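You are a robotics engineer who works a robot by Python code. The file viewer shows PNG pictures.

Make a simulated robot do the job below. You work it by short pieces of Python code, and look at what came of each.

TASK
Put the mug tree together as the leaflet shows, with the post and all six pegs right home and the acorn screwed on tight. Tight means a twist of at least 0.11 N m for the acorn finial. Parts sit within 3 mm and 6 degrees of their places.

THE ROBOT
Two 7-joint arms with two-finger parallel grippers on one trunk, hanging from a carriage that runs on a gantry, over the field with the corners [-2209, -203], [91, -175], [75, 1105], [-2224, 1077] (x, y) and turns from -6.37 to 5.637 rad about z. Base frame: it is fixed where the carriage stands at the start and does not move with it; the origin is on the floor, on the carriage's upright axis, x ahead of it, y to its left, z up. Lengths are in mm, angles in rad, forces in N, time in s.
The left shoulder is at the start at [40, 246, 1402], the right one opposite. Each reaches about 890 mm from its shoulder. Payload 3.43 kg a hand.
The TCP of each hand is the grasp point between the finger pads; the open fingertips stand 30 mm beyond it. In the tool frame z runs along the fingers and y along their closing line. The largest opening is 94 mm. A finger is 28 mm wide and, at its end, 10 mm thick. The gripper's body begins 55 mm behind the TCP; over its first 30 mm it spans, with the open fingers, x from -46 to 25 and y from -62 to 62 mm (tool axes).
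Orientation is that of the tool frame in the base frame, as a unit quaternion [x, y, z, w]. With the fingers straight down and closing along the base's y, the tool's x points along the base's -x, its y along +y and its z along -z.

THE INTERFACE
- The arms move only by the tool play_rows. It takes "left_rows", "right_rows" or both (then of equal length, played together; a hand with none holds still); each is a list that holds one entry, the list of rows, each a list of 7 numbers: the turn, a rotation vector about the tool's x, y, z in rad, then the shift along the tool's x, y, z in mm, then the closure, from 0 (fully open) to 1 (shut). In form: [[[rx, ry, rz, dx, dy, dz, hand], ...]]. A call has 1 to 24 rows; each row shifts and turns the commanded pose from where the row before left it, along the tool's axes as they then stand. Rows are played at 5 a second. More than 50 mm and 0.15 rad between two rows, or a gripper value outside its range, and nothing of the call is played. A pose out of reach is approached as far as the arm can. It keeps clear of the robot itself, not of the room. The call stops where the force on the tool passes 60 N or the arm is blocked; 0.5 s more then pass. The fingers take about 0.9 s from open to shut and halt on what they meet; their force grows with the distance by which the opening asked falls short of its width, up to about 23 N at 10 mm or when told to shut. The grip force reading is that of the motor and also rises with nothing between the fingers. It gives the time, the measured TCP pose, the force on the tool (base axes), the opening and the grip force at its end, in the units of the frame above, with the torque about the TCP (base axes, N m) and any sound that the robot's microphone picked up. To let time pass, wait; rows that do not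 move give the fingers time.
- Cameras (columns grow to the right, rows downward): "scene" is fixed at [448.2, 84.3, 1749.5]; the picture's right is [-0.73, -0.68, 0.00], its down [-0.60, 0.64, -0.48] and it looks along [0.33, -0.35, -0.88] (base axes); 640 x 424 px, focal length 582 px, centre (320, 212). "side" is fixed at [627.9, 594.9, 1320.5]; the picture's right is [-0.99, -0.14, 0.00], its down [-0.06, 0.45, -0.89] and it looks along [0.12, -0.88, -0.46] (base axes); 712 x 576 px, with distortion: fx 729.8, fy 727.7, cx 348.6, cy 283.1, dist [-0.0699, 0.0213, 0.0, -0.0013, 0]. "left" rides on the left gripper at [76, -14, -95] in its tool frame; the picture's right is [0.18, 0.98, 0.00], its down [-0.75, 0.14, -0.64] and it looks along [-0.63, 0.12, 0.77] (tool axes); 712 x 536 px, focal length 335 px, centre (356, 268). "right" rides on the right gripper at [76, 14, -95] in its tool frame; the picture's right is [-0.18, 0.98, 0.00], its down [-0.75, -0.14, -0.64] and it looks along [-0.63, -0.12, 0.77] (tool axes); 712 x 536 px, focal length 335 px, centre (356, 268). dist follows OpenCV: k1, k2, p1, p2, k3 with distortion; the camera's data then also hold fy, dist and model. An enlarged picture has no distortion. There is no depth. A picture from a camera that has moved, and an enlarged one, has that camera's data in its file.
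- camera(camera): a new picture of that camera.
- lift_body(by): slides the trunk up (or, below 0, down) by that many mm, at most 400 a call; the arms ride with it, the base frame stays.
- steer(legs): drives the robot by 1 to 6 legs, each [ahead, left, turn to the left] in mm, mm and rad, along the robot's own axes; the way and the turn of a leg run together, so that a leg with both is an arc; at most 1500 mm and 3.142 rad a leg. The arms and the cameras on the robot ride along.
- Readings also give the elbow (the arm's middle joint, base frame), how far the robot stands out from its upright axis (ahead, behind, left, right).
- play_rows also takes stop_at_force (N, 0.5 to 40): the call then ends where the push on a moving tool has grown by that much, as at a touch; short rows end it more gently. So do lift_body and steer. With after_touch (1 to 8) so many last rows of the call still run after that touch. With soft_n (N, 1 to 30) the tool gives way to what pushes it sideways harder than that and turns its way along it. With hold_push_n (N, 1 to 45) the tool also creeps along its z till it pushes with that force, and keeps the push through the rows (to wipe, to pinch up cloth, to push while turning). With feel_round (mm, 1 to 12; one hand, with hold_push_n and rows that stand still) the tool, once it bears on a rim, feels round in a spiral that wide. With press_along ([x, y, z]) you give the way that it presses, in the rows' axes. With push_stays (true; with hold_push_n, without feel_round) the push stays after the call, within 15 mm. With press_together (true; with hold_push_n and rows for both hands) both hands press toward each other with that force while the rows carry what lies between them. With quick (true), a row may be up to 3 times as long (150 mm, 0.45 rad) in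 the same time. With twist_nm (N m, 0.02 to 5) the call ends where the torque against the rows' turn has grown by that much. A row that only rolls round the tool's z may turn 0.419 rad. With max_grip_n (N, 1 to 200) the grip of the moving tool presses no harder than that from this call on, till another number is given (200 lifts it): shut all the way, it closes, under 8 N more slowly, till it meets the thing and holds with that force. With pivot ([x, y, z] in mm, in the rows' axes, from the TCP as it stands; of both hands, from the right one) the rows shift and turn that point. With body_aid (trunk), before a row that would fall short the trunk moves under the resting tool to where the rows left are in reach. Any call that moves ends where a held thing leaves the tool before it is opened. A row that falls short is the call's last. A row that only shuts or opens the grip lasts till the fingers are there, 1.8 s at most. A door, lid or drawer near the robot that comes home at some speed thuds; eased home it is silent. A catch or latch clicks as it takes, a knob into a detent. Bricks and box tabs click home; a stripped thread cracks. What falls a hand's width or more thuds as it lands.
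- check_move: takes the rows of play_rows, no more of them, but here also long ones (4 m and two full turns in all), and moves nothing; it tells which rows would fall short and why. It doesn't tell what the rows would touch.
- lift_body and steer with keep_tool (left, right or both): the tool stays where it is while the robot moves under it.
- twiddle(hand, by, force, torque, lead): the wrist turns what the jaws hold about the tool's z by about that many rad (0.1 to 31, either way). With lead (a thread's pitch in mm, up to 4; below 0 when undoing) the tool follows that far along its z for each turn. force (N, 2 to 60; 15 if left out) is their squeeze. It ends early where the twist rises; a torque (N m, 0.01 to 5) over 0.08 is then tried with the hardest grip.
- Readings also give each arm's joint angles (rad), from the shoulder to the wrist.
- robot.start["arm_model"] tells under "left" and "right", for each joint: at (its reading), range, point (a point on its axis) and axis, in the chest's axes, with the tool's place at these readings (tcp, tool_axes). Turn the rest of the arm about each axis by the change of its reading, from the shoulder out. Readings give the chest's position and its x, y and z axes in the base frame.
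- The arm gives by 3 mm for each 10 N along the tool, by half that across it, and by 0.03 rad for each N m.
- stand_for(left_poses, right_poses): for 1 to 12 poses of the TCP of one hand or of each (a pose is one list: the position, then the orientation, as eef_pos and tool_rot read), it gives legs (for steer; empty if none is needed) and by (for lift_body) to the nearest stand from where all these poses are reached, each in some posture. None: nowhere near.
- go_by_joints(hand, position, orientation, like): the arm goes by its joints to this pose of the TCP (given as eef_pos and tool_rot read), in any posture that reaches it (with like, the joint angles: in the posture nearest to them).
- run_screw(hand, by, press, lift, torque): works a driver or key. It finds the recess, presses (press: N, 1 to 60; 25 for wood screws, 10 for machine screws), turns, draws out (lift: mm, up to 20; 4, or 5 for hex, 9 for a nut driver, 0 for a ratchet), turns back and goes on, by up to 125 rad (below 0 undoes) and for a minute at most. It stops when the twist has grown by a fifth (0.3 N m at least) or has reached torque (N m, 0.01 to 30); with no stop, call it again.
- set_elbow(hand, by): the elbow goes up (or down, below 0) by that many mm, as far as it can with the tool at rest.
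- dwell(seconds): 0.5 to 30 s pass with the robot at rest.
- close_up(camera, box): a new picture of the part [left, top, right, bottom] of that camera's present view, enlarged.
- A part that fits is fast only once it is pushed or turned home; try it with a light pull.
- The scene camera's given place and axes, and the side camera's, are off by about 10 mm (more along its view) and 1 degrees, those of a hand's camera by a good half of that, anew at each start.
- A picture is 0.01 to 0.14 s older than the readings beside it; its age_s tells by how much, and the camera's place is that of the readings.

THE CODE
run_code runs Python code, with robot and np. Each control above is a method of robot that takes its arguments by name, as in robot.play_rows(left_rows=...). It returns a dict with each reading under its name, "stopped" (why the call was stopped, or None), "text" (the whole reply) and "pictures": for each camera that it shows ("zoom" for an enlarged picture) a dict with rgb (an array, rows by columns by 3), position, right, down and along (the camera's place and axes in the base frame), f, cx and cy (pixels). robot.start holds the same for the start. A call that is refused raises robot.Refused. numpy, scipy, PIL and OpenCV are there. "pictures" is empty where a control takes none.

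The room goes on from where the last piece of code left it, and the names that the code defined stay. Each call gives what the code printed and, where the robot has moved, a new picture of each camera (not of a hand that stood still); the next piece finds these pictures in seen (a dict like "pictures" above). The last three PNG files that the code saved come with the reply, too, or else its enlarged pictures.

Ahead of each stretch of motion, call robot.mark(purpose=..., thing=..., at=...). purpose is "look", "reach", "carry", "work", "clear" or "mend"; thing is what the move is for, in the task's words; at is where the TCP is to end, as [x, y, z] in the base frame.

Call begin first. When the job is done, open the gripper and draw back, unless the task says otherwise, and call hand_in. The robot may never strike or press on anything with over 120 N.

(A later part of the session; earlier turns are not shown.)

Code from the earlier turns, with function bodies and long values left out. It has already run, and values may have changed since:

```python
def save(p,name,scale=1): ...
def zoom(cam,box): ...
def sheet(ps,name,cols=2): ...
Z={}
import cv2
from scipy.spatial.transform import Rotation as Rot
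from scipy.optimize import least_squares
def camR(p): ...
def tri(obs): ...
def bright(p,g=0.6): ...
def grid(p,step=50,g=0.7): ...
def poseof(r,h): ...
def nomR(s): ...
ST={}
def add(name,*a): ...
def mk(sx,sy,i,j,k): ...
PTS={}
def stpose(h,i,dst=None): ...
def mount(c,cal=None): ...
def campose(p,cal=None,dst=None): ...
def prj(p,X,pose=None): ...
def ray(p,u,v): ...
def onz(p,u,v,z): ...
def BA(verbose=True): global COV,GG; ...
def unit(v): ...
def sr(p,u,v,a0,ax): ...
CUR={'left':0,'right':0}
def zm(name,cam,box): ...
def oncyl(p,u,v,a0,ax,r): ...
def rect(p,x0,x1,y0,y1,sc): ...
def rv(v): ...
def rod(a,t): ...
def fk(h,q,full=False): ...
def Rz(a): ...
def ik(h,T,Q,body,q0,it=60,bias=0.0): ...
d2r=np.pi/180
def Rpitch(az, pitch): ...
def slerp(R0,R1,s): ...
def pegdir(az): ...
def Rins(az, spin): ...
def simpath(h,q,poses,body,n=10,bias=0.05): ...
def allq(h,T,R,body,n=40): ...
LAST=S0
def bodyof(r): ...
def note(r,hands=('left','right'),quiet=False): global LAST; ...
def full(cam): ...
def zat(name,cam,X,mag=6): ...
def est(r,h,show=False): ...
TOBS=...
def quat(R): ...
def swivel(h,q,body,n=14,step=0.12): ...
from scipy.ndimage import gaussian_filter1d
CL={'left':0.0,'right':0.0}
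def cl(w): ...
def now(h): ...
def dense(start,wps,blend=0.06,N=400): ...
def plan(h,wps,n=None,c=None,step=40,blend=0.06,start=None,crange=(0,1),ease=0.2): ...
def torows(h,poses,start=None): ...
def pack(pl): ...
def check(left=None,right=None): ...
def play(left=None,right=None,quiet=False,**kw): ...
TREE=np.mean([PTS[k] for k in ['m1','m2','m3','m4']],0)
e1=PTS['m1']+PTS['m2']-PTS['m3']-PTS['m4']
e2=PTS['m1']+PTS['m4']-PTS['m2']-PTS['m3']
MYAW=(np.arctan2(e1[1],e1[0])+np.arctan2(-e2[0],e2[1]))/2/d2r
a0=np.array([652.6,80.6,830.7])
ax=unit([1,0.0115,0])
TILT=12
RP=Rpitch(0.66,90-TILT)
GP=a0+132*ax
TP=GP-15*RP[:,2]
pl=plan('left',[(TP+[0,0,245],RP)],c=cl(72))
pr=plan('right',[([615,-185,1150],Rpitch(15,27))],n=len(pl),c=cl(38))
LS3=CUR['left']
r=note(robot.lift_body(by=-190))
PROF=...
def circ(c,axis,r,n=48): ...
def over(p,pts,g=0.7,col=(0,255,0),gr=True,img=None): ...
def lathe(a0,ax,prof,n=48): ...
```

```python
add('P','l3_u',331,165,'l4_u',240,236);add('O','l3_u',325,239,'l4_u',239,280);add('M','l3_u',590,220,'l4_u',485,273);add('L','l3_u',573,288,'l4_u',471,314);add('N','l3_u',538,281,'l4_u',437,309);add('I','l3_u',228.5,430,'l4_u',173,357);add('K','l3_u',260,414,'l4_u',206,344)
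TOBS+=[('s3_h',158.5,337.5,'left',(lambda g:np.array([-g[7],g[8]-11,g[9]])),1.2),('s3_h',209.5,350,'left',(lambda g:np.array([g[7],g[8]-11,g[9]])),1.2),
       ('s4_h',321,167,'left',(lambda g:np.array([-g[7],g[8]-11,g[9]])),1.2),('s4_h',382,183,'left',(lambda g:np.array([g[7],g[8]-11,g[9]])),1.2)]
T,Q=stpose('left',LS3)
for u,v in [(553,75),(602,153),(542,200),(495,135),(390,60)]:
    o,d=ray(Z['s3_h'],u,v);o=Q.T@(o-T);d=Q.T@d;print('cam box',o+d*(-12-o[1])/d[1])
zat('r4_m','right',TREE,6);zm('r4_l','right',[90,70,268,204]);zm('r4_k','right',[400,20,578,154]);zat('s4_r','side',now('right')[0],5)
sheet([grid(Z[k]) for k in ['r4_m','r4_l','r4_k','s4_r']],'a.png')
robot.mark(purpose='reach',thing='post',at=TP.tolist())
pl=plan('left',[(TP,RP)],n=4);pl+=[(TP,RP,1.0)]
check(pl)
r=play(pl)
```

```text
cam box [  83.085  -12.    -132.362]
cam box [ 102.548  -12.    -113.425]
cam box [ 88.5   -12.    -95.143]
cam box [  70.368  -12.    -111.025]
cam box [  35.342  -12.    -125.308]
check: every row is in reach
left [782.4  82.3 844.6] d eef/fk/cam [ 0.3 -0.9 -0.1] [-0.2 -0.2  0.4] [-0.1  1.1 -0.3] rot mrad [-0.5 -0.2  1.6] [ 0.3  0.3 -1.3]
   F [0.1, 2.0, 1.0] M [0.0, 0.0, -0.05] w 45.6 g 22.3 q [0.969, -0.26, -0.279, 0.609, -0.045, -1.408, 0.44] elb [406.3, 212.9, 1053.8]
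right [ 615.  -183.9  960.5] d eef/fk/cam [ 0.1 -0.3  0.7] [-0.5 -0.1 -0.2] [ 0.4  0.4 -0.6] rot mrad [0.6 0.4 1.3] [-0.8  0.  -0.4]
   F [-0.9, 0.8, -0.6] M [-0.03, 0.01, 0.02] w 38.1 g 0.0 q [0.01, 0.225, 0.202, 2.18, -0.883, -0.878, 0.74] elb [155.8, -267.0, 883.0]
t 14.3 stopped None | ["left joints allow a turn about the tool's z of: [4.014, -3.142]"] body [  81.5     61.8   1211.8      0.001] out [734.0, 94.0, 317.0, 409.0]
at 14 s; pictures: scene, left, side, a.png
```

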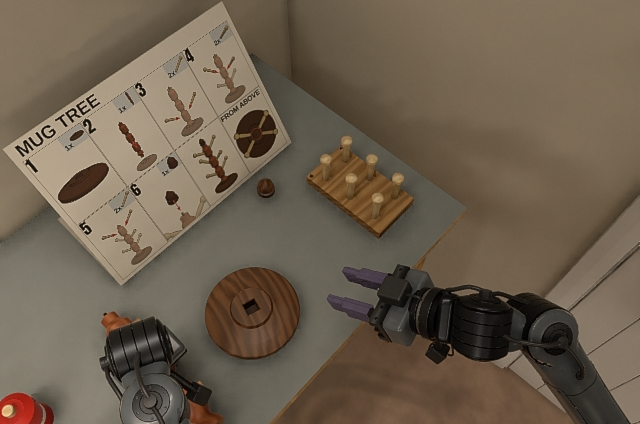

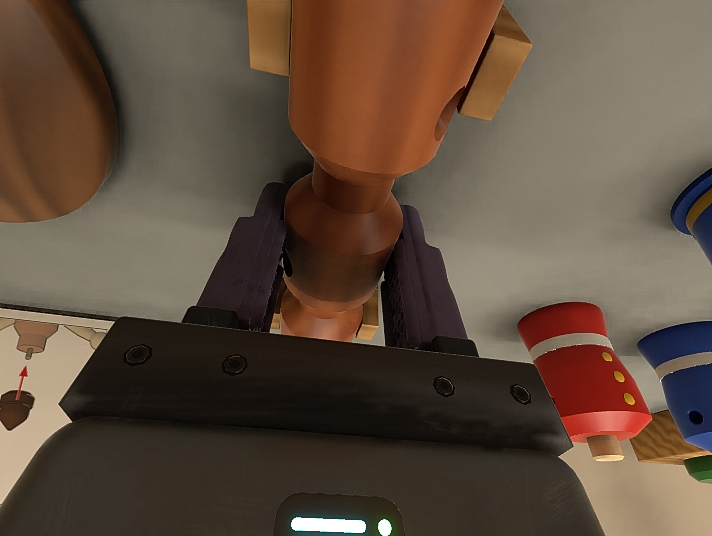

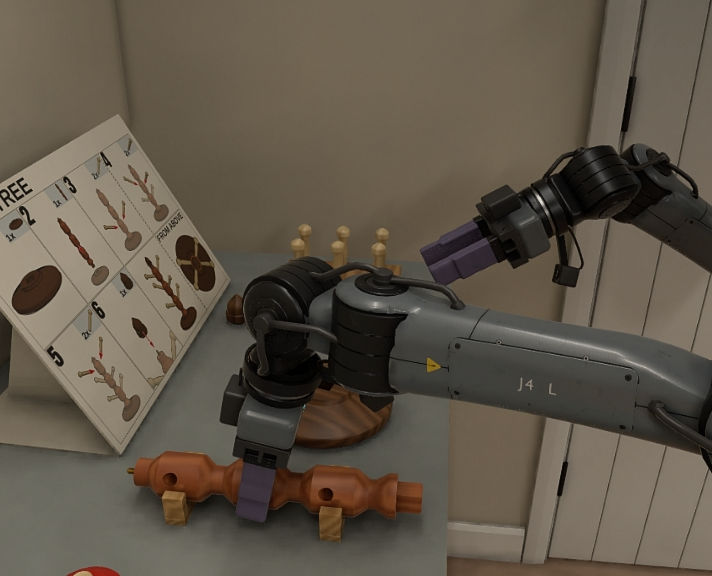

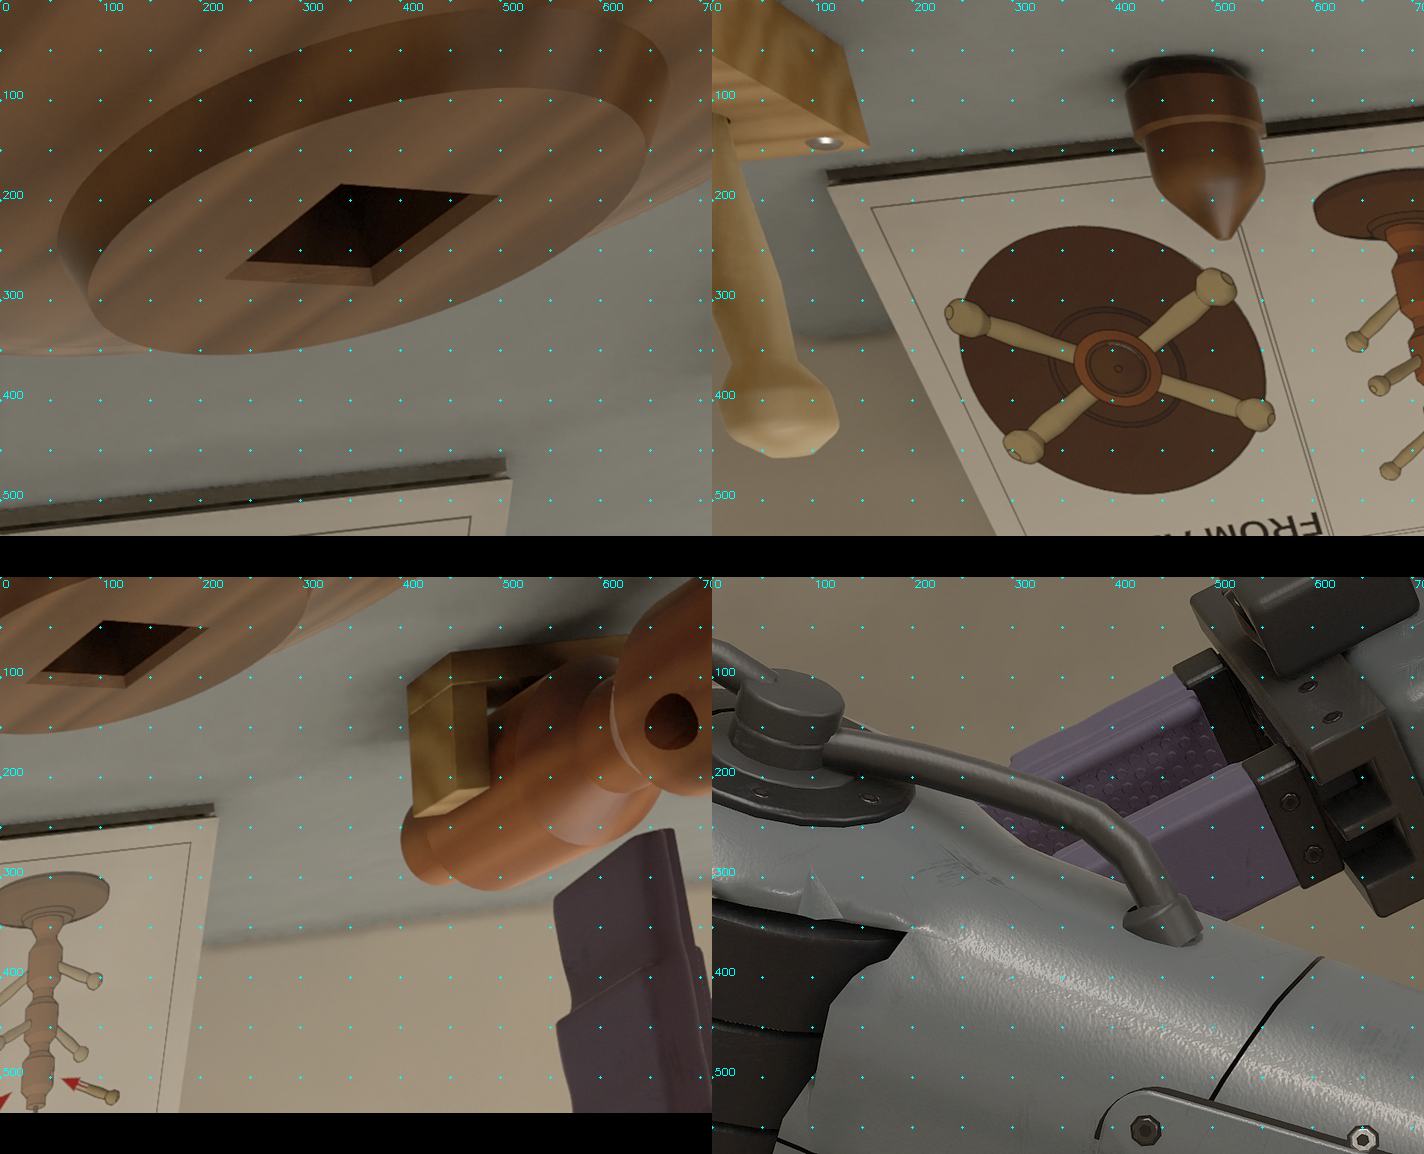

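```python
add('m1','r4_m',374,286);add('m2','r4_m',223,278);add('m4','r4_m',500,196);add('I','r4_m',471,516.5);add('K','r4_m',512,479)
add('A','r4_l',112,143);add('B','r4_l',158,147);add('H','r4_l',159,208);add('J','r4_l',114,185);add('O','r4_k',414,243);add('P','r4_k',456,213)
add('acorn','r4_l',512,239,'s_acorn',336,205,'c_acorn',302,178,'r1_r',663,496,'r2_l',216,89)
add('H','r2_l',55,102);add('I','r2_l',668,93);add('J','r2_l',37,89)
TOBS+=[('s4_r',578,225,'right',(lambda g:np.array([-g[7],g[8]-28,g[9]])),1.2),('s4_r',602.5,277,'right',(lambda g:np.array([g[7],g[8]-28,g[9]])),1.2)]
BA(False);print({n:PTS[n] for n in ['A','B','C','D','E','acorn','m1','m2','m3','m4','t1','t2']})
def treepose():
    global TREE,MYAW
    TREE=np.mean([PTS[k] for k in ['m1','m2','m3','m4']],0)
    e1=PTS['m1']+PTS['m2']-PTS['m3']-PTS['m4'];e2=PTS['m1']+PTS['m4']-PTS['m2']-PTS['m3']
    MYAW=(np.arctan2(e1[1],e1[0])+np.arctan2(-e2[0],e2[1]))/2/d2r;print(TREE,MYAW)
treepose()
# post frame: z up the post, origin at the shoulder
RPW=Rz(0.0115)@rod([0,1,0],np.pi/2)@Rz(1.0*d2r)
T,Q=now('left');P_t=Q.T@(a0-T);P_R=Q.T@RPW;P_t[1]=0;print(P_t,P_R)
def tool4post(o,R): Qn=R@P_R.T;return np.asarray(o)-Qn@P_t,Qn
R1=Rz(MYAW*d2r);DY=-180
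Tn,Qn=tool4post(TREE+[0,-DY,24+28],R1)
Qm=slerp(Q,Qn,0.45)
pl=plan('left',[(T+[0,0,50],Q),([760,88,990],Qm),(Tn,Qn)],step=36);print(len(pl),Tn)
for t,R,c in pl:
    o=t+R@P_t;a=(R@P_R)[:,2];print(np.round(o-24*a),end=' ')
check(pl)
robot.mark(purpose='carry',thing='post',at=(Tn+[0,DY,0]).tolist())
r=play(pl)
```

```text
scene [10.281  0.11   1.182] [ 0.699 -0.074 -0.307] sd [0.906 0.922 0.884] [0.06  0.063 0.043]
side [ 0.939 -1.045 -7.533] [ 0.137  0.019 -0.093] sd [0.668 0.759 0.875] [0.043 0.056 0.054]
left [  6.3    -1.574 -10.25 ] [-1.045  0.513 -0.175] sd [0.162 0.41  0.48 ] [0.079 0.062 0.048]
right [-3.223  0.152 -1.919] [ 0.611  0.188 -0.619] sd [0.178 0.385 0.461] [0.068 0.054 0.038]
g [ 24.533  39.192  21.506 -64.854  13.724  47.635  28.868   7.52   63.119 -49.153  56.241  29.521] cost 98.76324231566576 311 sd A [0.652 0.512 0.628] sd L [0.503 0.445 0.589]
{'A': array([ 860.948, -347.788,  821.072]), 'B': array([ 867.54 , -340.823,  821.009]), 'C': array([ 687.927, -342.705,  821.116]), 'D': array([ 689.108, -442.585,  821.025]), 'E': array([ 688.104, -343.159,  798.876]), 'acorn': array([ 908.77 , -273.269,  841.241]), 'm1': array([765.78 , -80.723, 833.351]), 'm2': array([ 759.26 , -103.464,  833.216]), 'm3': array([737.098, -96.972, 832.799]), 'm4': array([743.365, -74.364, 833.353]), 't1': array([652.422,  90.885, 840.529]), 't2': array([652.591,  71.092, 840.455])}
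[751.375 -88.881 833.18 ] -15.913301845593363
[129.963   0.    -12.919] [[ 0.204 -0.008 -0.979]
 [ 0.015  1.    -0.005]
 [ 0.979 -0.014  0.205]]
19 [ 738.234   95.825 1015.035]
[629.  80. 839.] [628.  80. 853.] [628.  81. 869.] [628.  83. 877.] [628.  86. 877.] [631.  88. 876.] [635.  90. 876.] [641.  92. 877.] [648.  93. 876.] [656.  94. 874.] [667.  95. 868.] [678.  95. 863.] [690.  95. 859.] [702.  95. 856.] [716.  94. 855.] [729.  93. 856.] [740.  92. 858.] [748.  92. 860.] [751.  91. 861.] check: every row is in reach
left [ 736.9   96.1 1015.2] d eef/fk/cam [-0.2 -0.6 -0.8] [-0.7 -0.1  0.7] [0.9 0.7 0.1] rot mrad [-0.9 -1.7 -0.2] [ 0.9  1.6 -0.4]
   F [0.5, -0.9, -2.2] M [0.02, 0.04, -0.03] w 45.7 g 23.2 q [0.529, 0.319, -0.942, 1.62, 0.571, -0.232, 0.445] elb [303.3, 390.0, 935.8]
right [ 614.8 -184.4  960.6] d eef/fk/cam [ 0.1 -0.2  0.6] [-0.4 -0.3  0.2] [ 0.3  0.5 -0.8] rot mrad [-0.  -0.3  0.4] [-0.6  0.5 -0.7]
   F [-1.1, 0.1, 0.4] M [-0.01, -0.03, -0.01] w 38.1 g 0.1 q [0.01, 0.225, 0.202, 2.18, -0.881, -0.878, 0.738] elb [155.5, -267.3, 884.2]
t 18.5 stopped None | ["left joints allow a turn about the tool's z of: [4.363, -2.793]"] body [  81.3     61.5   1212.1      0.001] out [695.0, 94.0, 408.0, 409.0]
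at 19 s; pictures: scene, left, side
```

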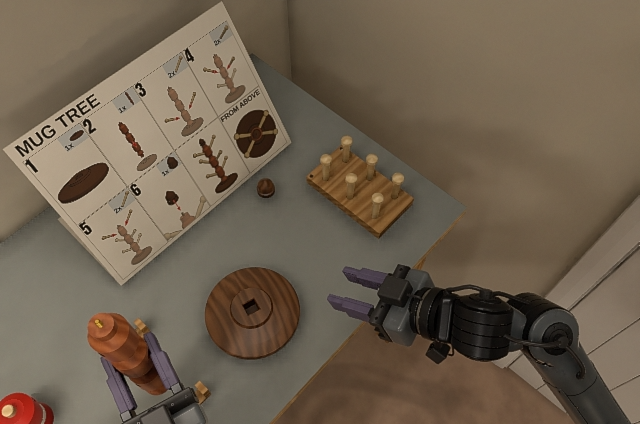

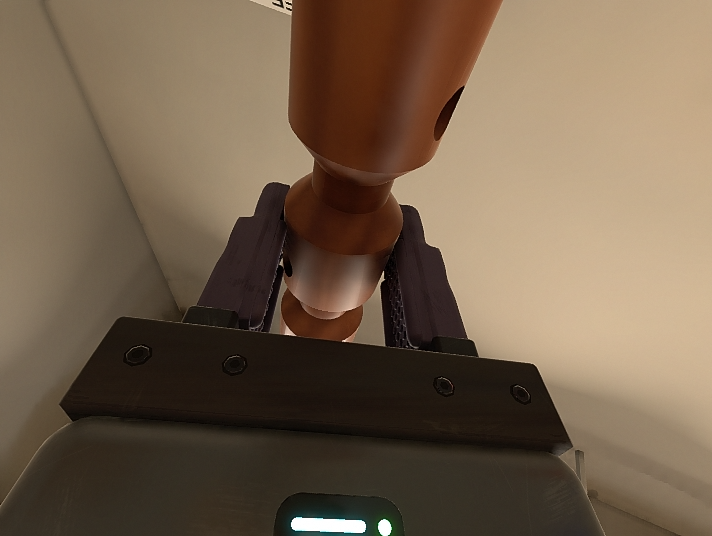

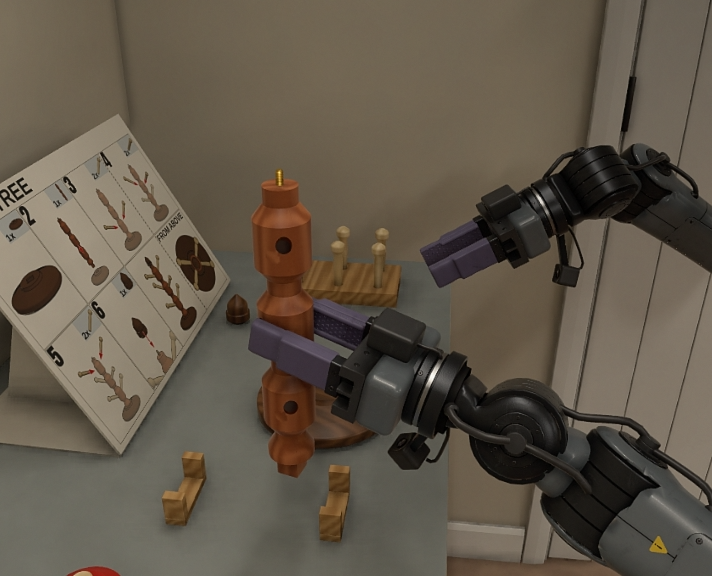

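```python
from scipy.ndimage import map_coordinates
def silpts(p,o,axis,prof,step=2.0,margin=1.0,segs=None):
    C=campose(p)[0];w=C-o;hs=w@axis;e=w-hs*axis;D=np.linalg.norm(e);e/=D;f=np.cross(axis,e);X=[];Tn=[]
    for i,((s0,r0),(s1,r1)) in enumerate(zip(prof,prof[1:])):
        if segs is not None and i not in segs: continue
        k=(r1-r0)/(s1-s0);c=np.clip((r0+k*(hs-s0))/D,-.999,.999);sn=np.sqrt(1-c*c)
        for sg in [1,-1]:
            u=c*e+sg*sn*f
            for s in np.arange(s0+margin,s1-margin+1e-6,step):
                X.append(o+s*axis+(r0+k*(s-s0))*u);Tn.append((axis+k*u)*sg)
    return np.array(X),np.array(Tn)
def visible(p,X,o,axis,prof):
    C=campose(p)[0];d=(X-C);d/=np.linalg.norm(d,axis=1)[:,None];ts=np.r_[np.arange(-120,120,1.0)]
    Y=X[:,None]+ts[None,:,None]*d[:,None]-o;s=Y@axis;r=np.linalg.norm(Y-s[...,None]*axis,axis=-1)
    pr=np.array(prof);return (r-np.interp(s,pr[:,0],pr[:,1],left=-1,right=-1)).min(1)>-0.03
def edges(p,uv,nr,rad,thr=2.0,sig=1.0):
    im=cv2.GaussianBlur((np.asarray(p['rgb']).astype(np.float32)/255)**0.7*255,(0,0),sig)
    ts=np.arange(-rad,rad+.01,0.5);tg=np.c_[-nr[:,1],nr[:,0]];acc=0
    for w in [-3,-1.5,0,1.5,3]:
        S=uv[:,None]+ts[None,:,None]*nr[:,None]+w*tg[:,None]-0.5
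        acc=acc+np.stack([map_coordinates(im[...,c],[S[...,1],S[...,0]],order=1,mode='nearest') for c in range(3)],-1)/5
    g=np.linalg.norm(np.gradient(acc,axis=1),axis=-1)*2;i=np.clip(g.argmax(1),1,len(ts)-2);k=np.arange(len(i))
    a,b,c=g[k,i-1],g[k,i],g[k,i+1];off=ts[i]+0.25*np.clip((a-c)/np.minimum(a-2*b+c,-1e-6),-1,1)
    H,W=im.shape[:2];ok=(b>thr)&(i>1)&(i<len(ts)-2)&(uv[:,0]>4)&(uv[:,0]<W-4)&(uv[:,1]>4)&(uv[:,1]<H-4)
    return uv+off[:,None]*nr,ok
def fitlathe(ps,o,axis,prof,rads=(14,7,4),fixaxis=False,step=2.0,segs=None,prior=(10,0.1),thr=2.0,show=True,margin=1.0):
    o0=np.array(o,float);ax0=unit(axis);u=unit(np.cross(ax0,[.3,.9,.1]));v=np.cross(ax0,u);x=np.zeros(5)
    def P(x): return o0+x[:3],unit(ax0+x[3]*u+x[4]*v)
    for rad in rads:
        D=[]
        for p in ps:
            X,Tn=silpts(p,*P(x),prof,step,margin,segs);uv=prj(p,X);t=prj(p,X+0.1*Tn)-uv;t/=np.linalg.norm(t,axis=1)[:,None];nr=np.c_[-t[:,1],t[:,0]]
            E,ok=edges(p,uv,nr,rad,thr);ok&=visible(p,X,*P(x),prof);D.append((p,E,nr,ok))
        def res(x): return np.concatenate([((prj(p,silpts(p,*P(x),prof,step,margin,segs)[0])-E)*nr).sum(1)[ok] for p,E,nr,ok in D]+[x[:3]/prior[0],x[3:]/(1e-5 if fixaxis else prior[1])])
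        s=least_squares(res,x,loss='cauchy',f_scale=max(1,rad/5),x_scale=[1,1,1,.01,.01]);x=s.x
    if show: print('fit',np.round(P(x)[0],2),np.round(P(x)[1],4),'n',[int(d[3].sum()) for d in D],'med px %.2f'%np.median(np.abs(s.fun)),'moved',np.round(x[:3],2))
    fitlathe.D=D
    return P(x)
def postnow():
    T,Q=now('left');return T+Q@P_t,Q@P_R
def tenon(o,R):
    X=[]
    for sx in [1,-1]:
        for sy in [1,-1]:
            X+=[o+R@[9.9*sx,9.9*sy,-z] for z in np.arange(0,22.1,2)]
    return [np.array(X)]
def holerim(o,R,s,az,r=6.15,n=24):
    p=pegdir(az);X=circ(np.array([0,0,s]),p,r,n);A=p[:2]@p[:2];B=2*X[:,:2]@p[:2];C=(X[:,:2]**2).sum(1)-23**2
    return o+(X+((-B+np.sqrt(B*B-4*A*C))/2/A)[:,None]*p)@R.T
o,R=postnow()
ps=[zat('s5_p','side',o+[0,0,115],1.7),zat('c5_p','scene',o+[0,0,170],4),zat('r5_p','right',o+[0,0,100],2)]
o1,a1=fitlathe(ps,o,R[:,2],PROF);print(o,R[:,2])
R=rv(np.cross(R[:,2],a1))@R
ps2=[zat('s5_t','side',o1+[0,0,25],5),zat('r5_t','right',o1,6),zat('s5_top','side',o1+[0,0,235],5)]
sheet([over(p,lathe(o1,a1,PROF,32)+tenon(o1,R)+[holerim(o1,R,s,120) for s in (52,202)]) for p in ps+ps2],'a.png')
T,Q=now('left');print('in tool',Q.T@(o1-T),Q.T@a1,P_t,P_R[:,2])
r=note(robot.steer(legs=[[0,DY,0]]))
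```

```text
fit [750.54  92.16 884.64] [-0.002  0.002  1.   ] n [185, 99, 186] med px 0.62 moved [ 0.43  1.19 -0.75]
[750.112  90.973 885.388] [-0.001  0.003  1.   ]
in tool [130.698   1.268 -13.005] [-0.979 -0.007  0.204] [129.963   0.    -12.919] [-0.979 -0.005  0.205]
left [ 737.3  -85.3 1015. ] d eef/fk/cam [-1.2  0.1  0.3] [0.4 0.4 0.4] [ 0.8 -0.4 -0.7] rot mrad [ 0.7 -1.6  0.1] [-0.6  2.3 -0. ]
   F [-0.4, -0.2, -2.0] M [-0.02, 0.03, -0.02] w 45.7 g 22.2 q [0.529, 0.318, -0.941, 1.616, 0.571, -0.23, 0.445] elb [303.9, 207.6, 937.2]
right [ 614.7 -366.3  960.6] d eef/fk/cam [ 0.2 -0.2  0.6] [-0.1  0.4  0.7] [-0.1 -0.2 -1.3] rot mrad [-0.  -0.   0.2] [-0.6  0.1 -0. ]
   F [0.1, 0.2, 0.4] M [-0.02, 0.0, 0.02] w 38.1 g 0.1 q [0.01, 0.225, 0.202, 2.18, -0.881, -0.878, 0.738] elb [153.9, -445.0, 883.1]
t 20.4 stopped None | [] body [  81.9   -118.6   1212.4     -0.001] out [695.0, 94.0, 407.0, 410.0]
at 20 s; pictures: scene, right, left, side, a.png
```

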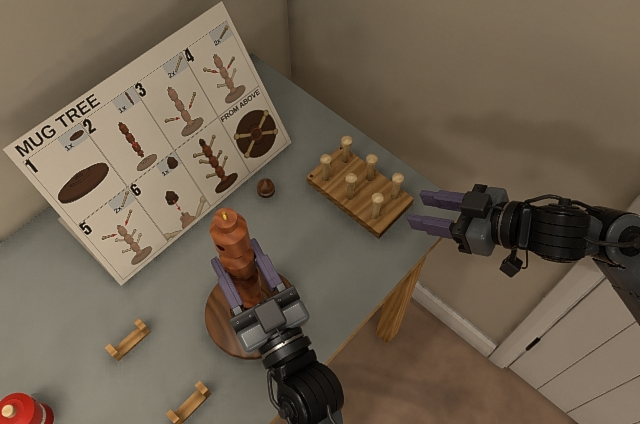

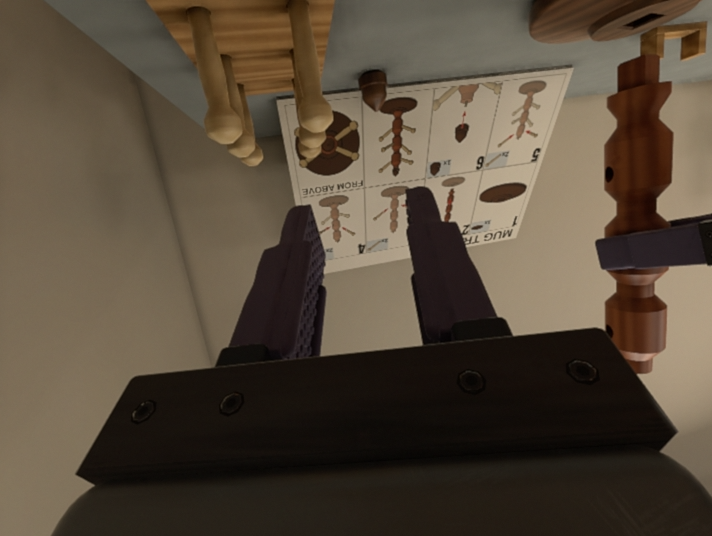

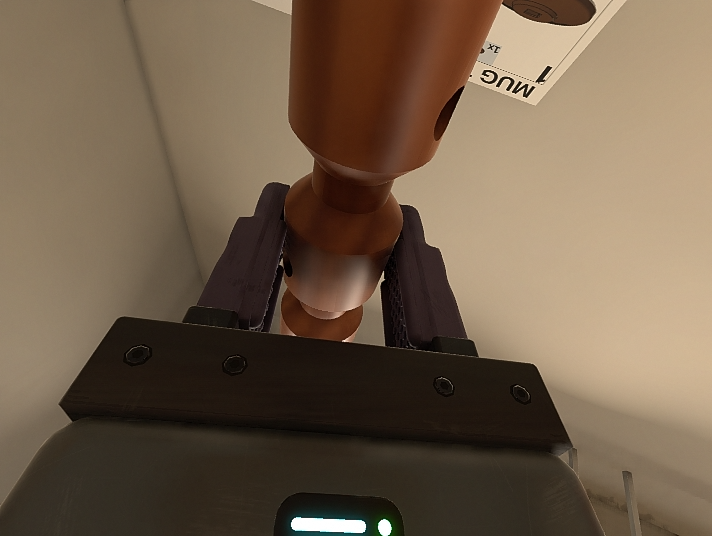

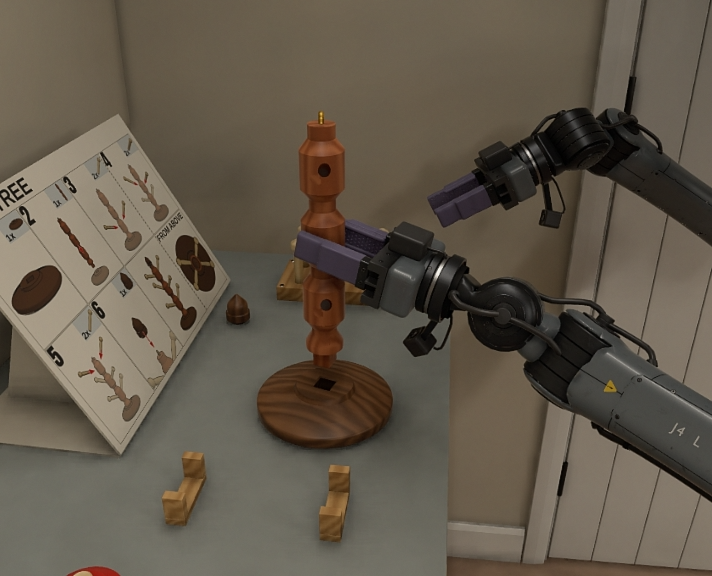

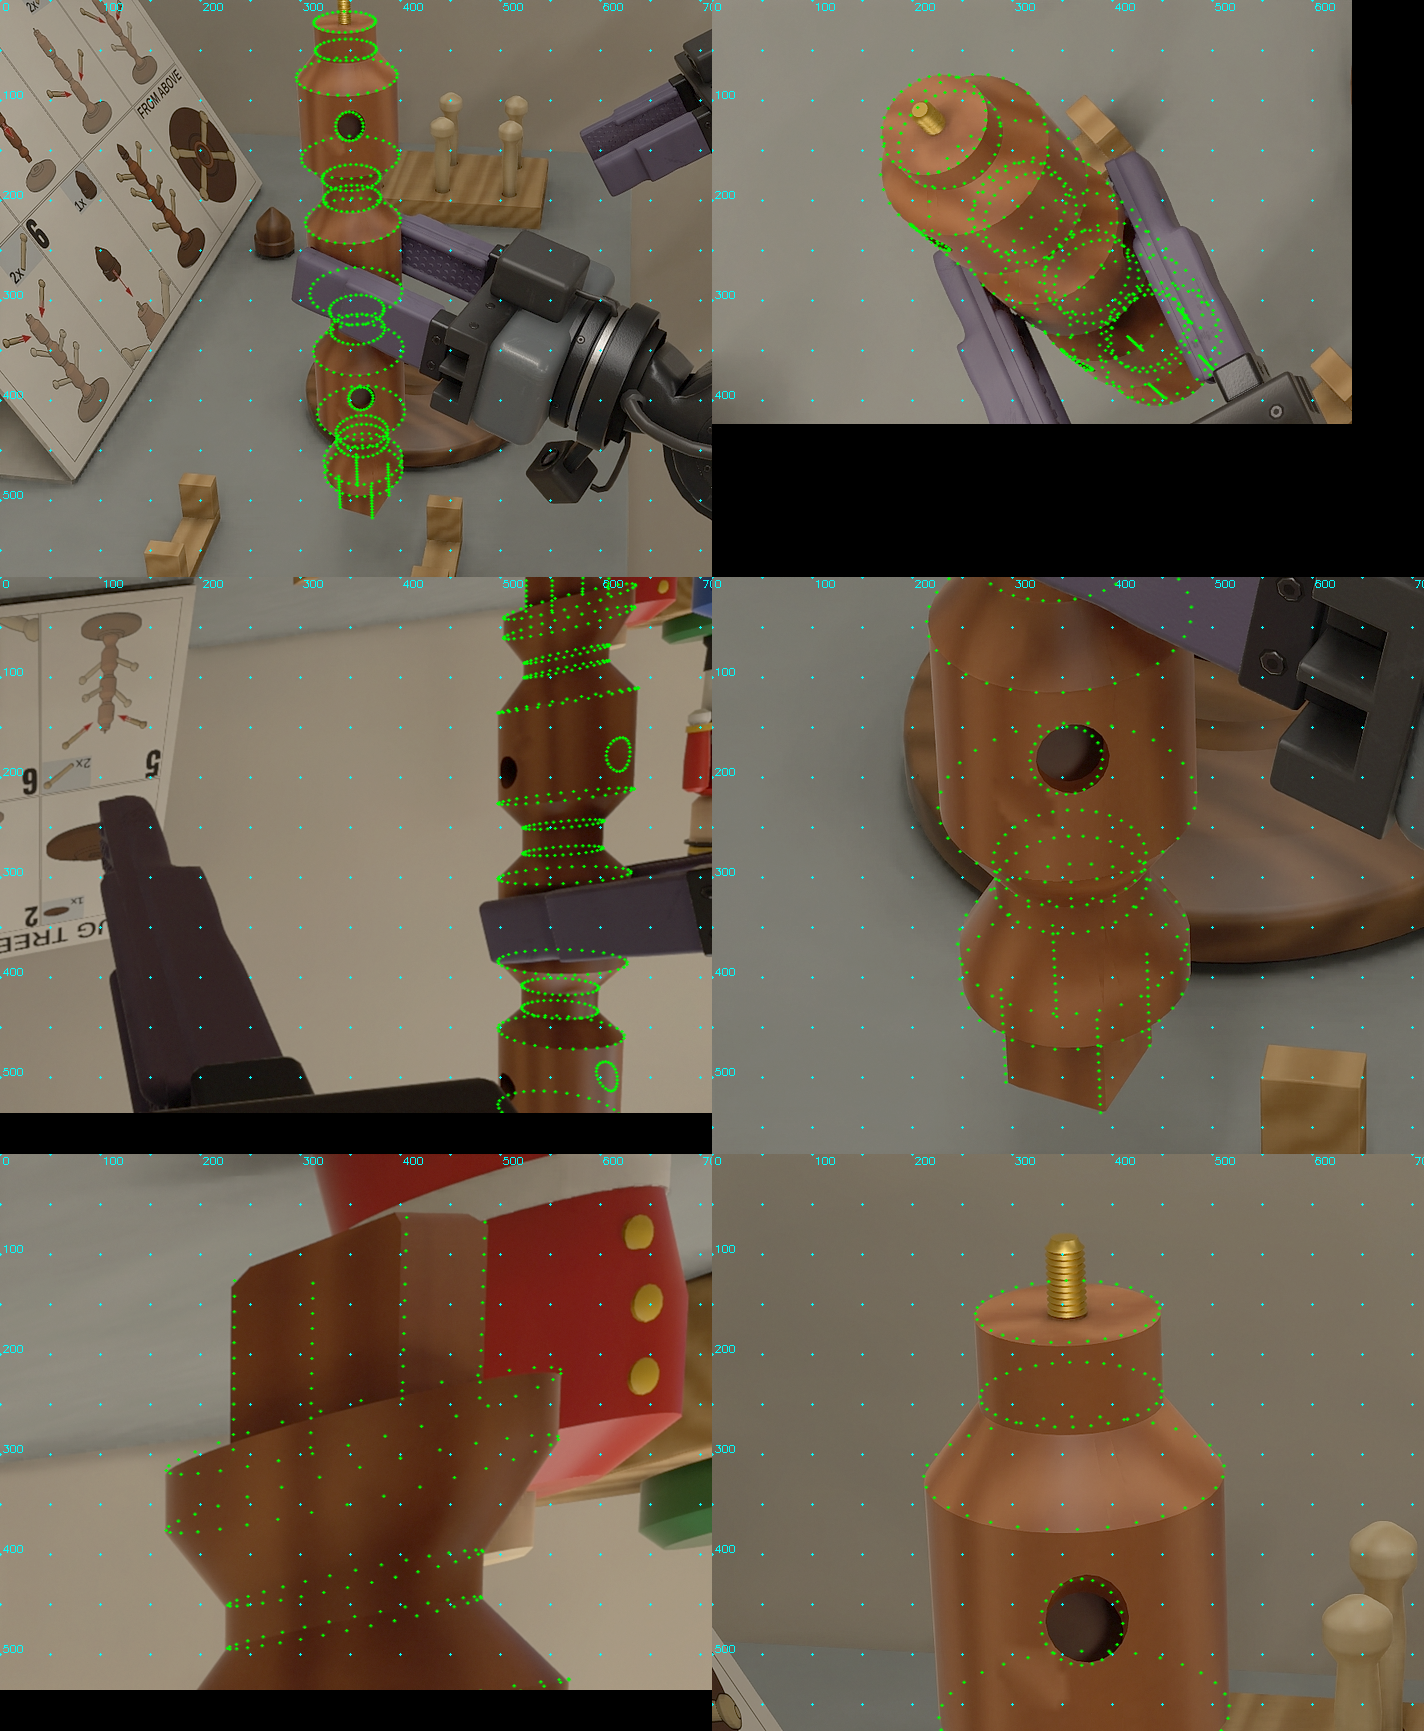

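```python
P_R=P_R@Rz(1.8*d2r);PROF[-2]=(242,13.9)
o,R=postnow()
ps=[zat('s6_p','side',o+[0,0,115],2.2),zat('c6_p','scene',o+[0,0,200],5),zat('r6_p','right',o+[0,0,100],1.6),zat('s6_t','side',o+[0,0,-10],6),zat('r6_t','right',o+[0,0,-15],4.5)]
o1,a1=fitlathe(ps,o,R[:,2],PROF);print(o,R[:,2],TREE)
R=rv(np.cross(R[:,2],a1))@R;print('yaw',np.degrees(np.arctan2(R[1,0],R[0,0])),MYAW)
M=[np.array([PTS[k] for k in ['m1','m2','m3','m4','H','I','J','K','acorn','O','P']])]
ps2=[zm('r6_r','right',[150,0,400,188]),zm('r6_k','right',[500,0,712,160])]
sheet([over(p,lathe(o1,a1,PROF[:4],32)+tenon(o1,R)+M+[holerim(o1,R,s,120) for s in (52,202)]) for p in ps[3:]+ps2],'a.png')
```

```text
fit [750.97 -91.37 884.11] [-0.001  0.011  1.   ] n [203, 83, 202, 44, 33] med px 0.84 moved [ 0.44 -0.83 -1.08]
[750.528 -90.536 885.186] [-0.001  0.004  1.   ] [751.375 -88.881 833.18 ]
yaw -14.206910696421748 -15.913301845593363
at 20 s; pictures: a.png
```

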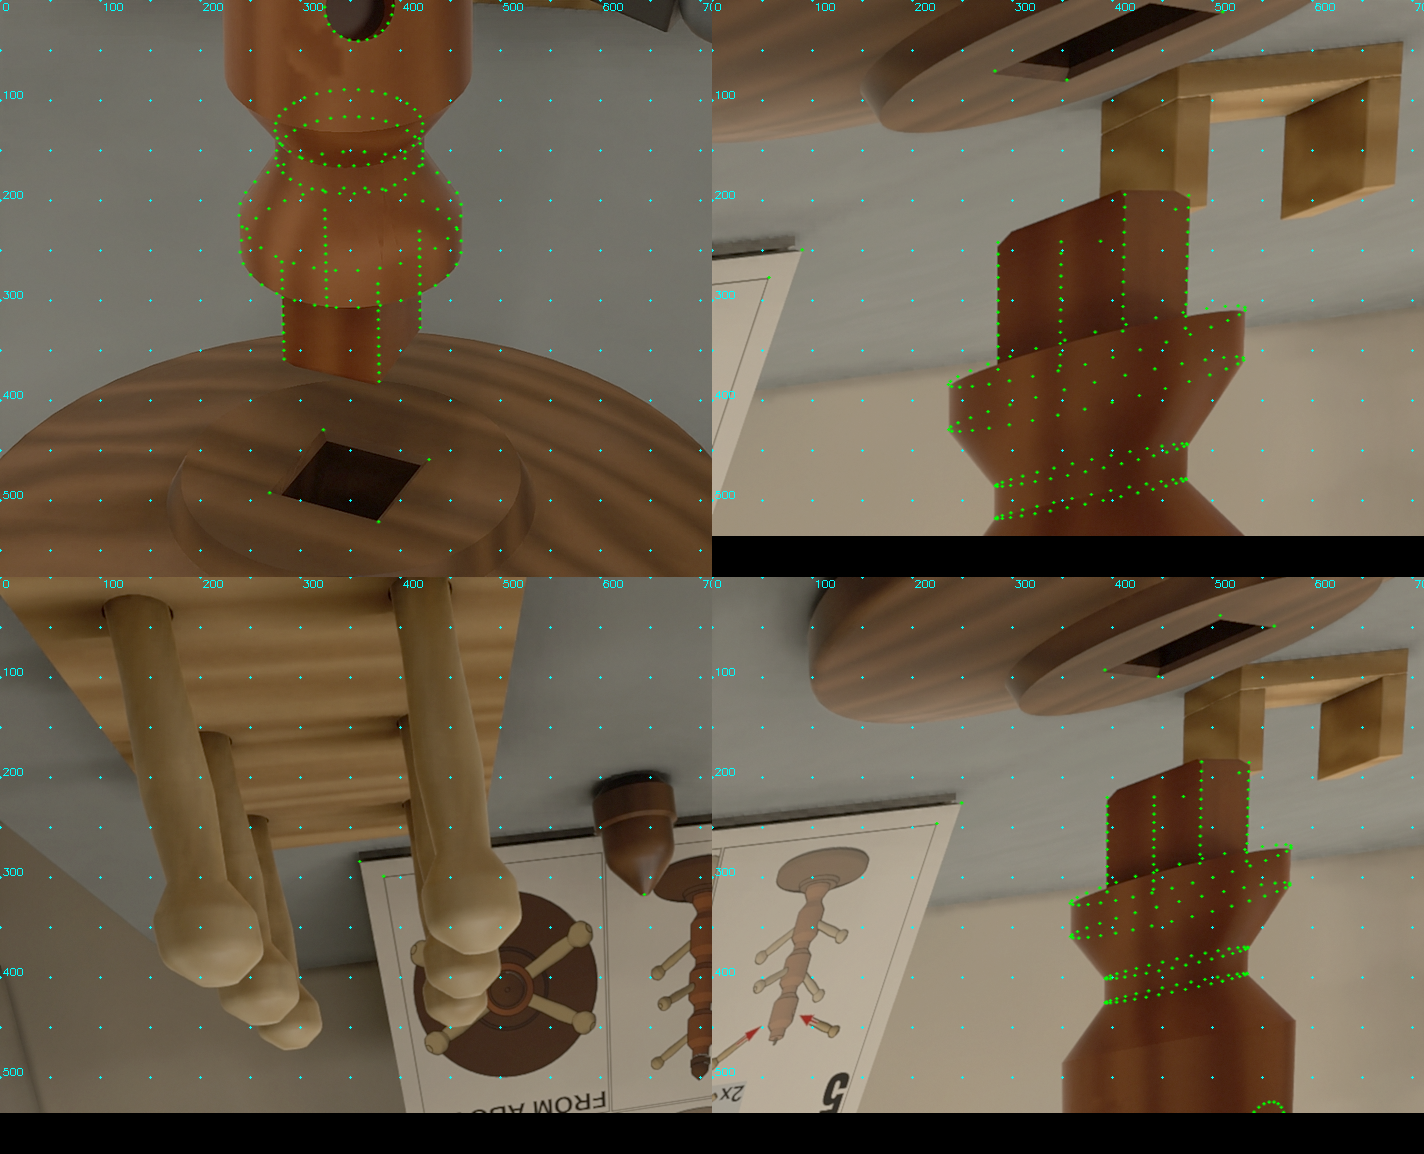

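```python
T,Q=now('left');o,R=postnow()
ob=np.array([750.9,-91.0,884.3]);ab=unit([-0.001,0.008,1]);Rb=rv(np.cross(R[:,2],ab))@R
P_t=Q.T@(ob-T);P_R=Q.T@Rb
R1=Rz(MYAW*d2r)
Ta,Qa=tool4post(TREE+[0,0,30],R1)
pl=plan('left',[(Ta,Qa)],n=4,ease=0.01)
for z in [26,23,20,16,12,9,7,5,3.5,2,1,0,-1,-2]: pl.append((tool4post(TREE+[0,0,z],R1)[0],Qa,1.0))
robot.mark(purpose='work',thing='post',at=tool4post(TREE,R1)[0].tolist())
r=play(pl,stop_at_force=14)
o,R=postnow();print(o,R[:,2],TREE)
ps=[zat('s7_t','side',TREE+[0,0,10],6),zat('r7_t','right',TREE+[0,0,10],4.5)]
sheet([over(p,lathe(o,R[:,2],PROF[:4],32)+M) for p in ps],'a.png')
```

```text
left [738.  -84.2 963.3] d eef/fk/cam [ 0.1 -1.  -0. ] [-0.   1.4 -0.2] [-0.1 -0.4  0.2] rot mrad [0.1 0.8 0.6] [ 0.6 -0.3 -0.5]
   F [-0.6, 0.0, 1.1] M [-0.01, 0.15, -0.02] w 45.5 g 22.7 q [0.49, 0.311, -0.953, 1.508, 0.557, -0.101, 0.487] elb [294.3, 205.7, 927.8]
right [ 614.8 -366.1  960.5] d eef/fk/cam [ 0.2 -0.3  0.6] [-0.1  0.5  0.7] [-0.1 -0.2 -1.2] rot mrad [ 0.1 -0.   0.2] [-0.5  0.1  0.1]
   F [0.2, 0.7, 0.5] M [0.0, 0.02, -0.01] w 38.1 g 0.0 q [0.01, 0.225, 0.202, 2.18, -0.881, -0.878, 0.738] elb [153.9, -445.0, 883.1]
t 24.2 stopped None | ["left joints allow a turn about the tool's z of: [4.363, -2.967]"] body [  82.    -118.6   1212.4     -0.001] out [697.0, 94.0, 407.0, 409.0]
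[750.975 -88.968 832.486] [ 0.003 -0.003  1.   ] [751.375 -88.881 833.18 ]
at 24 s; pictures: scene, left, side, a.png
```

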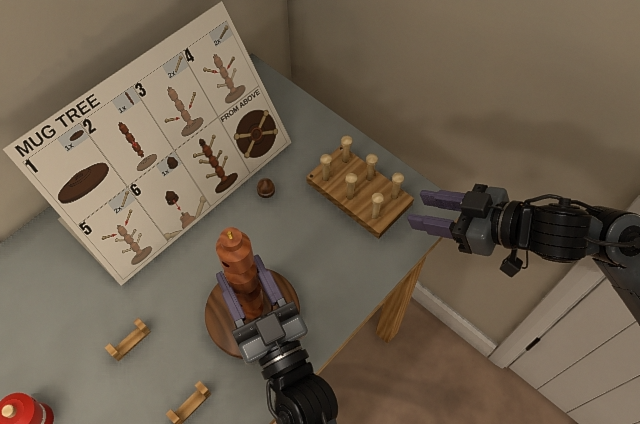

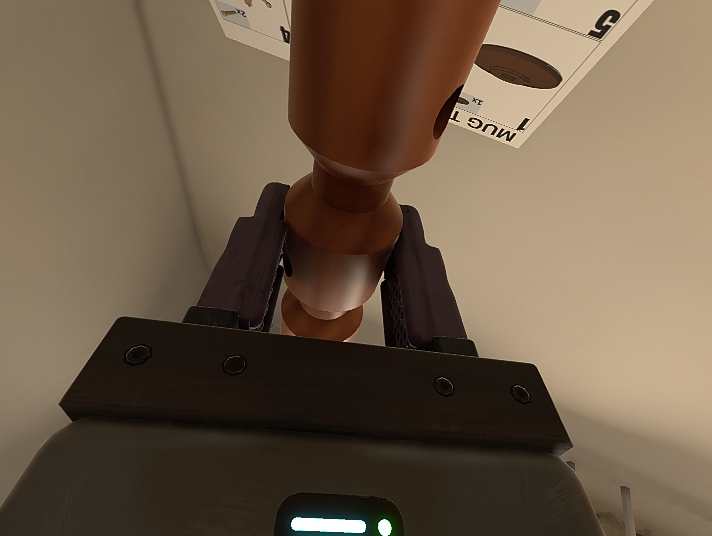

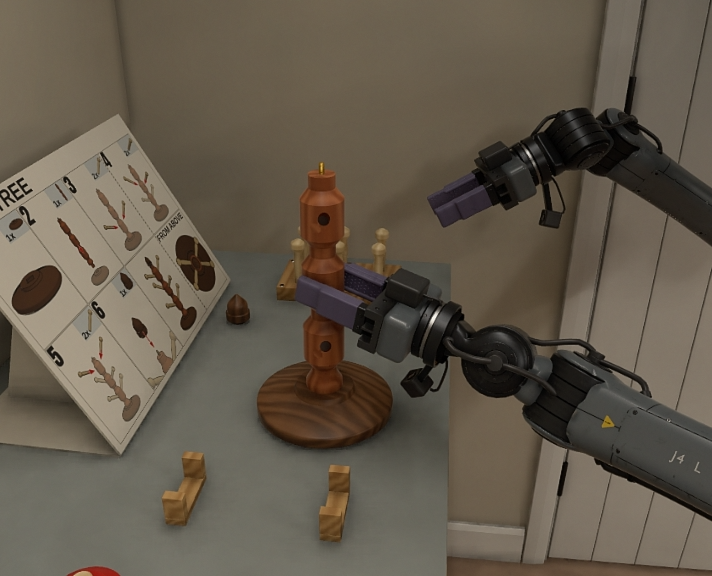

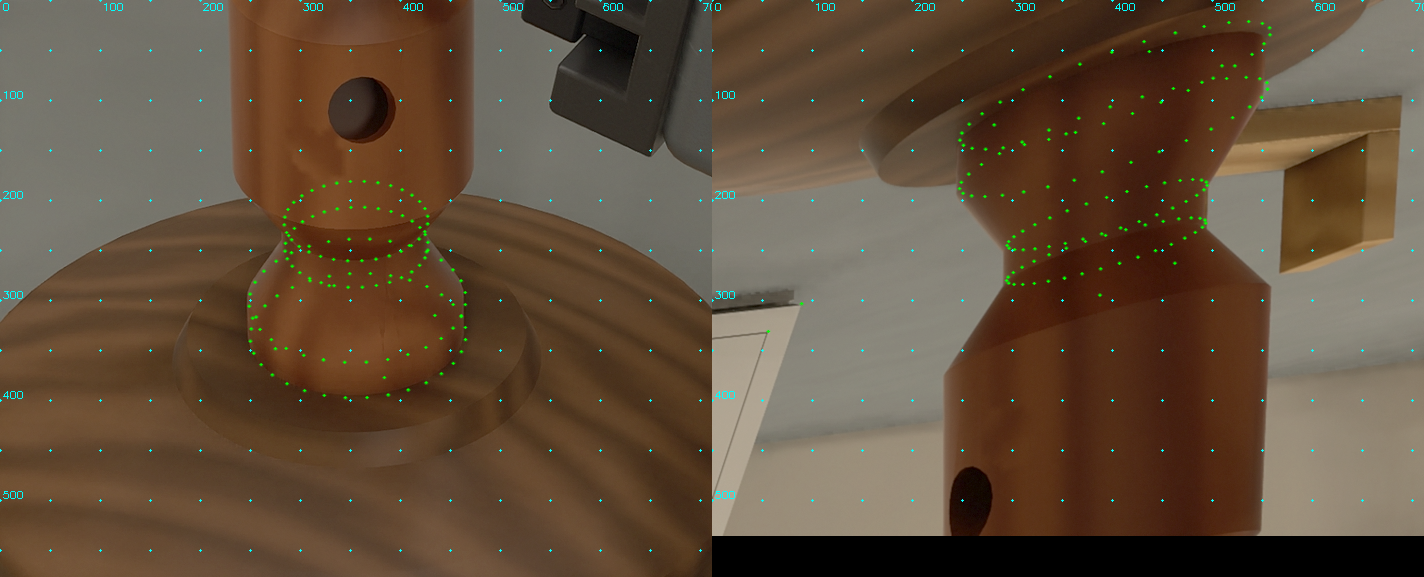

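```python
def line(h,d,steps,c=None):
    T,Q=now(h);return [(T+np.asarray(d,float)*s,Q,CL[h] if c is None else c) for s in steps]
def fitpost(tag,o,a=(0,0,1),cams=('side','right'),**k):
    ps=[]
    if 'side' in cams: ps+=[zat('s%s_a'%tag,'side',o+[0,0,50],4),zat('s%s_b'%tag,'side',o+[0,0,190],4)]
    if 'right' in cams: ps+=[zat('r%s_a'%tag,'right',o+[0,0,50],2.5),zat('r%s_b'%tag,'right',o+[0,0,190],2.5)]
    if 'scene' in cams: ps+=[zat('c%s_a'%tag,'scene',o+[0,0,150],4)]
    return fitlathe(ps,o,a,PROF,**k)
o1,a1=fitpost('7',TREE)
r=play(line('left',[0,0,-1],[1,2,3,4,5,6,6,6]),stop_at_force=24)
o1,a1=fitpost('8',TREE);print(postnow()[0])
```

```text
fit [751.5  -89.19 832.83] [-0.002  0.     1.   ] n [93, 114, 115, 118] med px 0.67 moved [ 0.12 -0.31 -0.35]
left [738.8 -84.5 963.4] d eef/fk/cam [-0.3 -0.8 -0.4] [-0.3  0.8  0.1] [ 0.6 -0.   0.3] rot mrad [-0.7  0.9  0.3] [ 0.4 -0.3  0.7]
   F [-3.7, 1.3, 12.5] M [0.12, 0.07, -0.02] w 45.5 g 22.9 q [0.489, 0.305, -0.953, 1.499, 0.562, -0.084, 0.487] elb [292.8, 202.7, 928.6]
right [ 615.8 -365.8  960.5] d eef/fk/cam [-0.1 -0.   0.4] [-0.7  0.2  0.5] [ 0.7 -0.2 -0.9] rot mrad [ 0.2 -0.2 -0.9] [-0.3  0.4  1.4]
   F [-0.9, 0.6, 0.4] M [0.01, -0.01, 0.0] w 38.1 g 0.1 q [0.009, 0.225, 0.202, 2.18, -0.88, -0.878, 0.738] elb [153.9, -445.0, 883.1]
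t 26.0 stopped None | ["left joints allow a turn about the tool's z of: [4.363, -2.967]"] body [  82.4   -118.4   1212.4     -0.001] out [697.0, 94.0, 406.0, 409.0]
fit [751.52 -89.25 832.76] [ 0.002 -0.001  1.   ] n [93, 112, 115, 118] med px 0.72 moved [ 0.15 -0.37 -0.42]
[753.169 -89.798 832.785]
at 26 s; pictures: scene, side, 147_zoom.png, 148_zoom.png, 149_zoom.png
```

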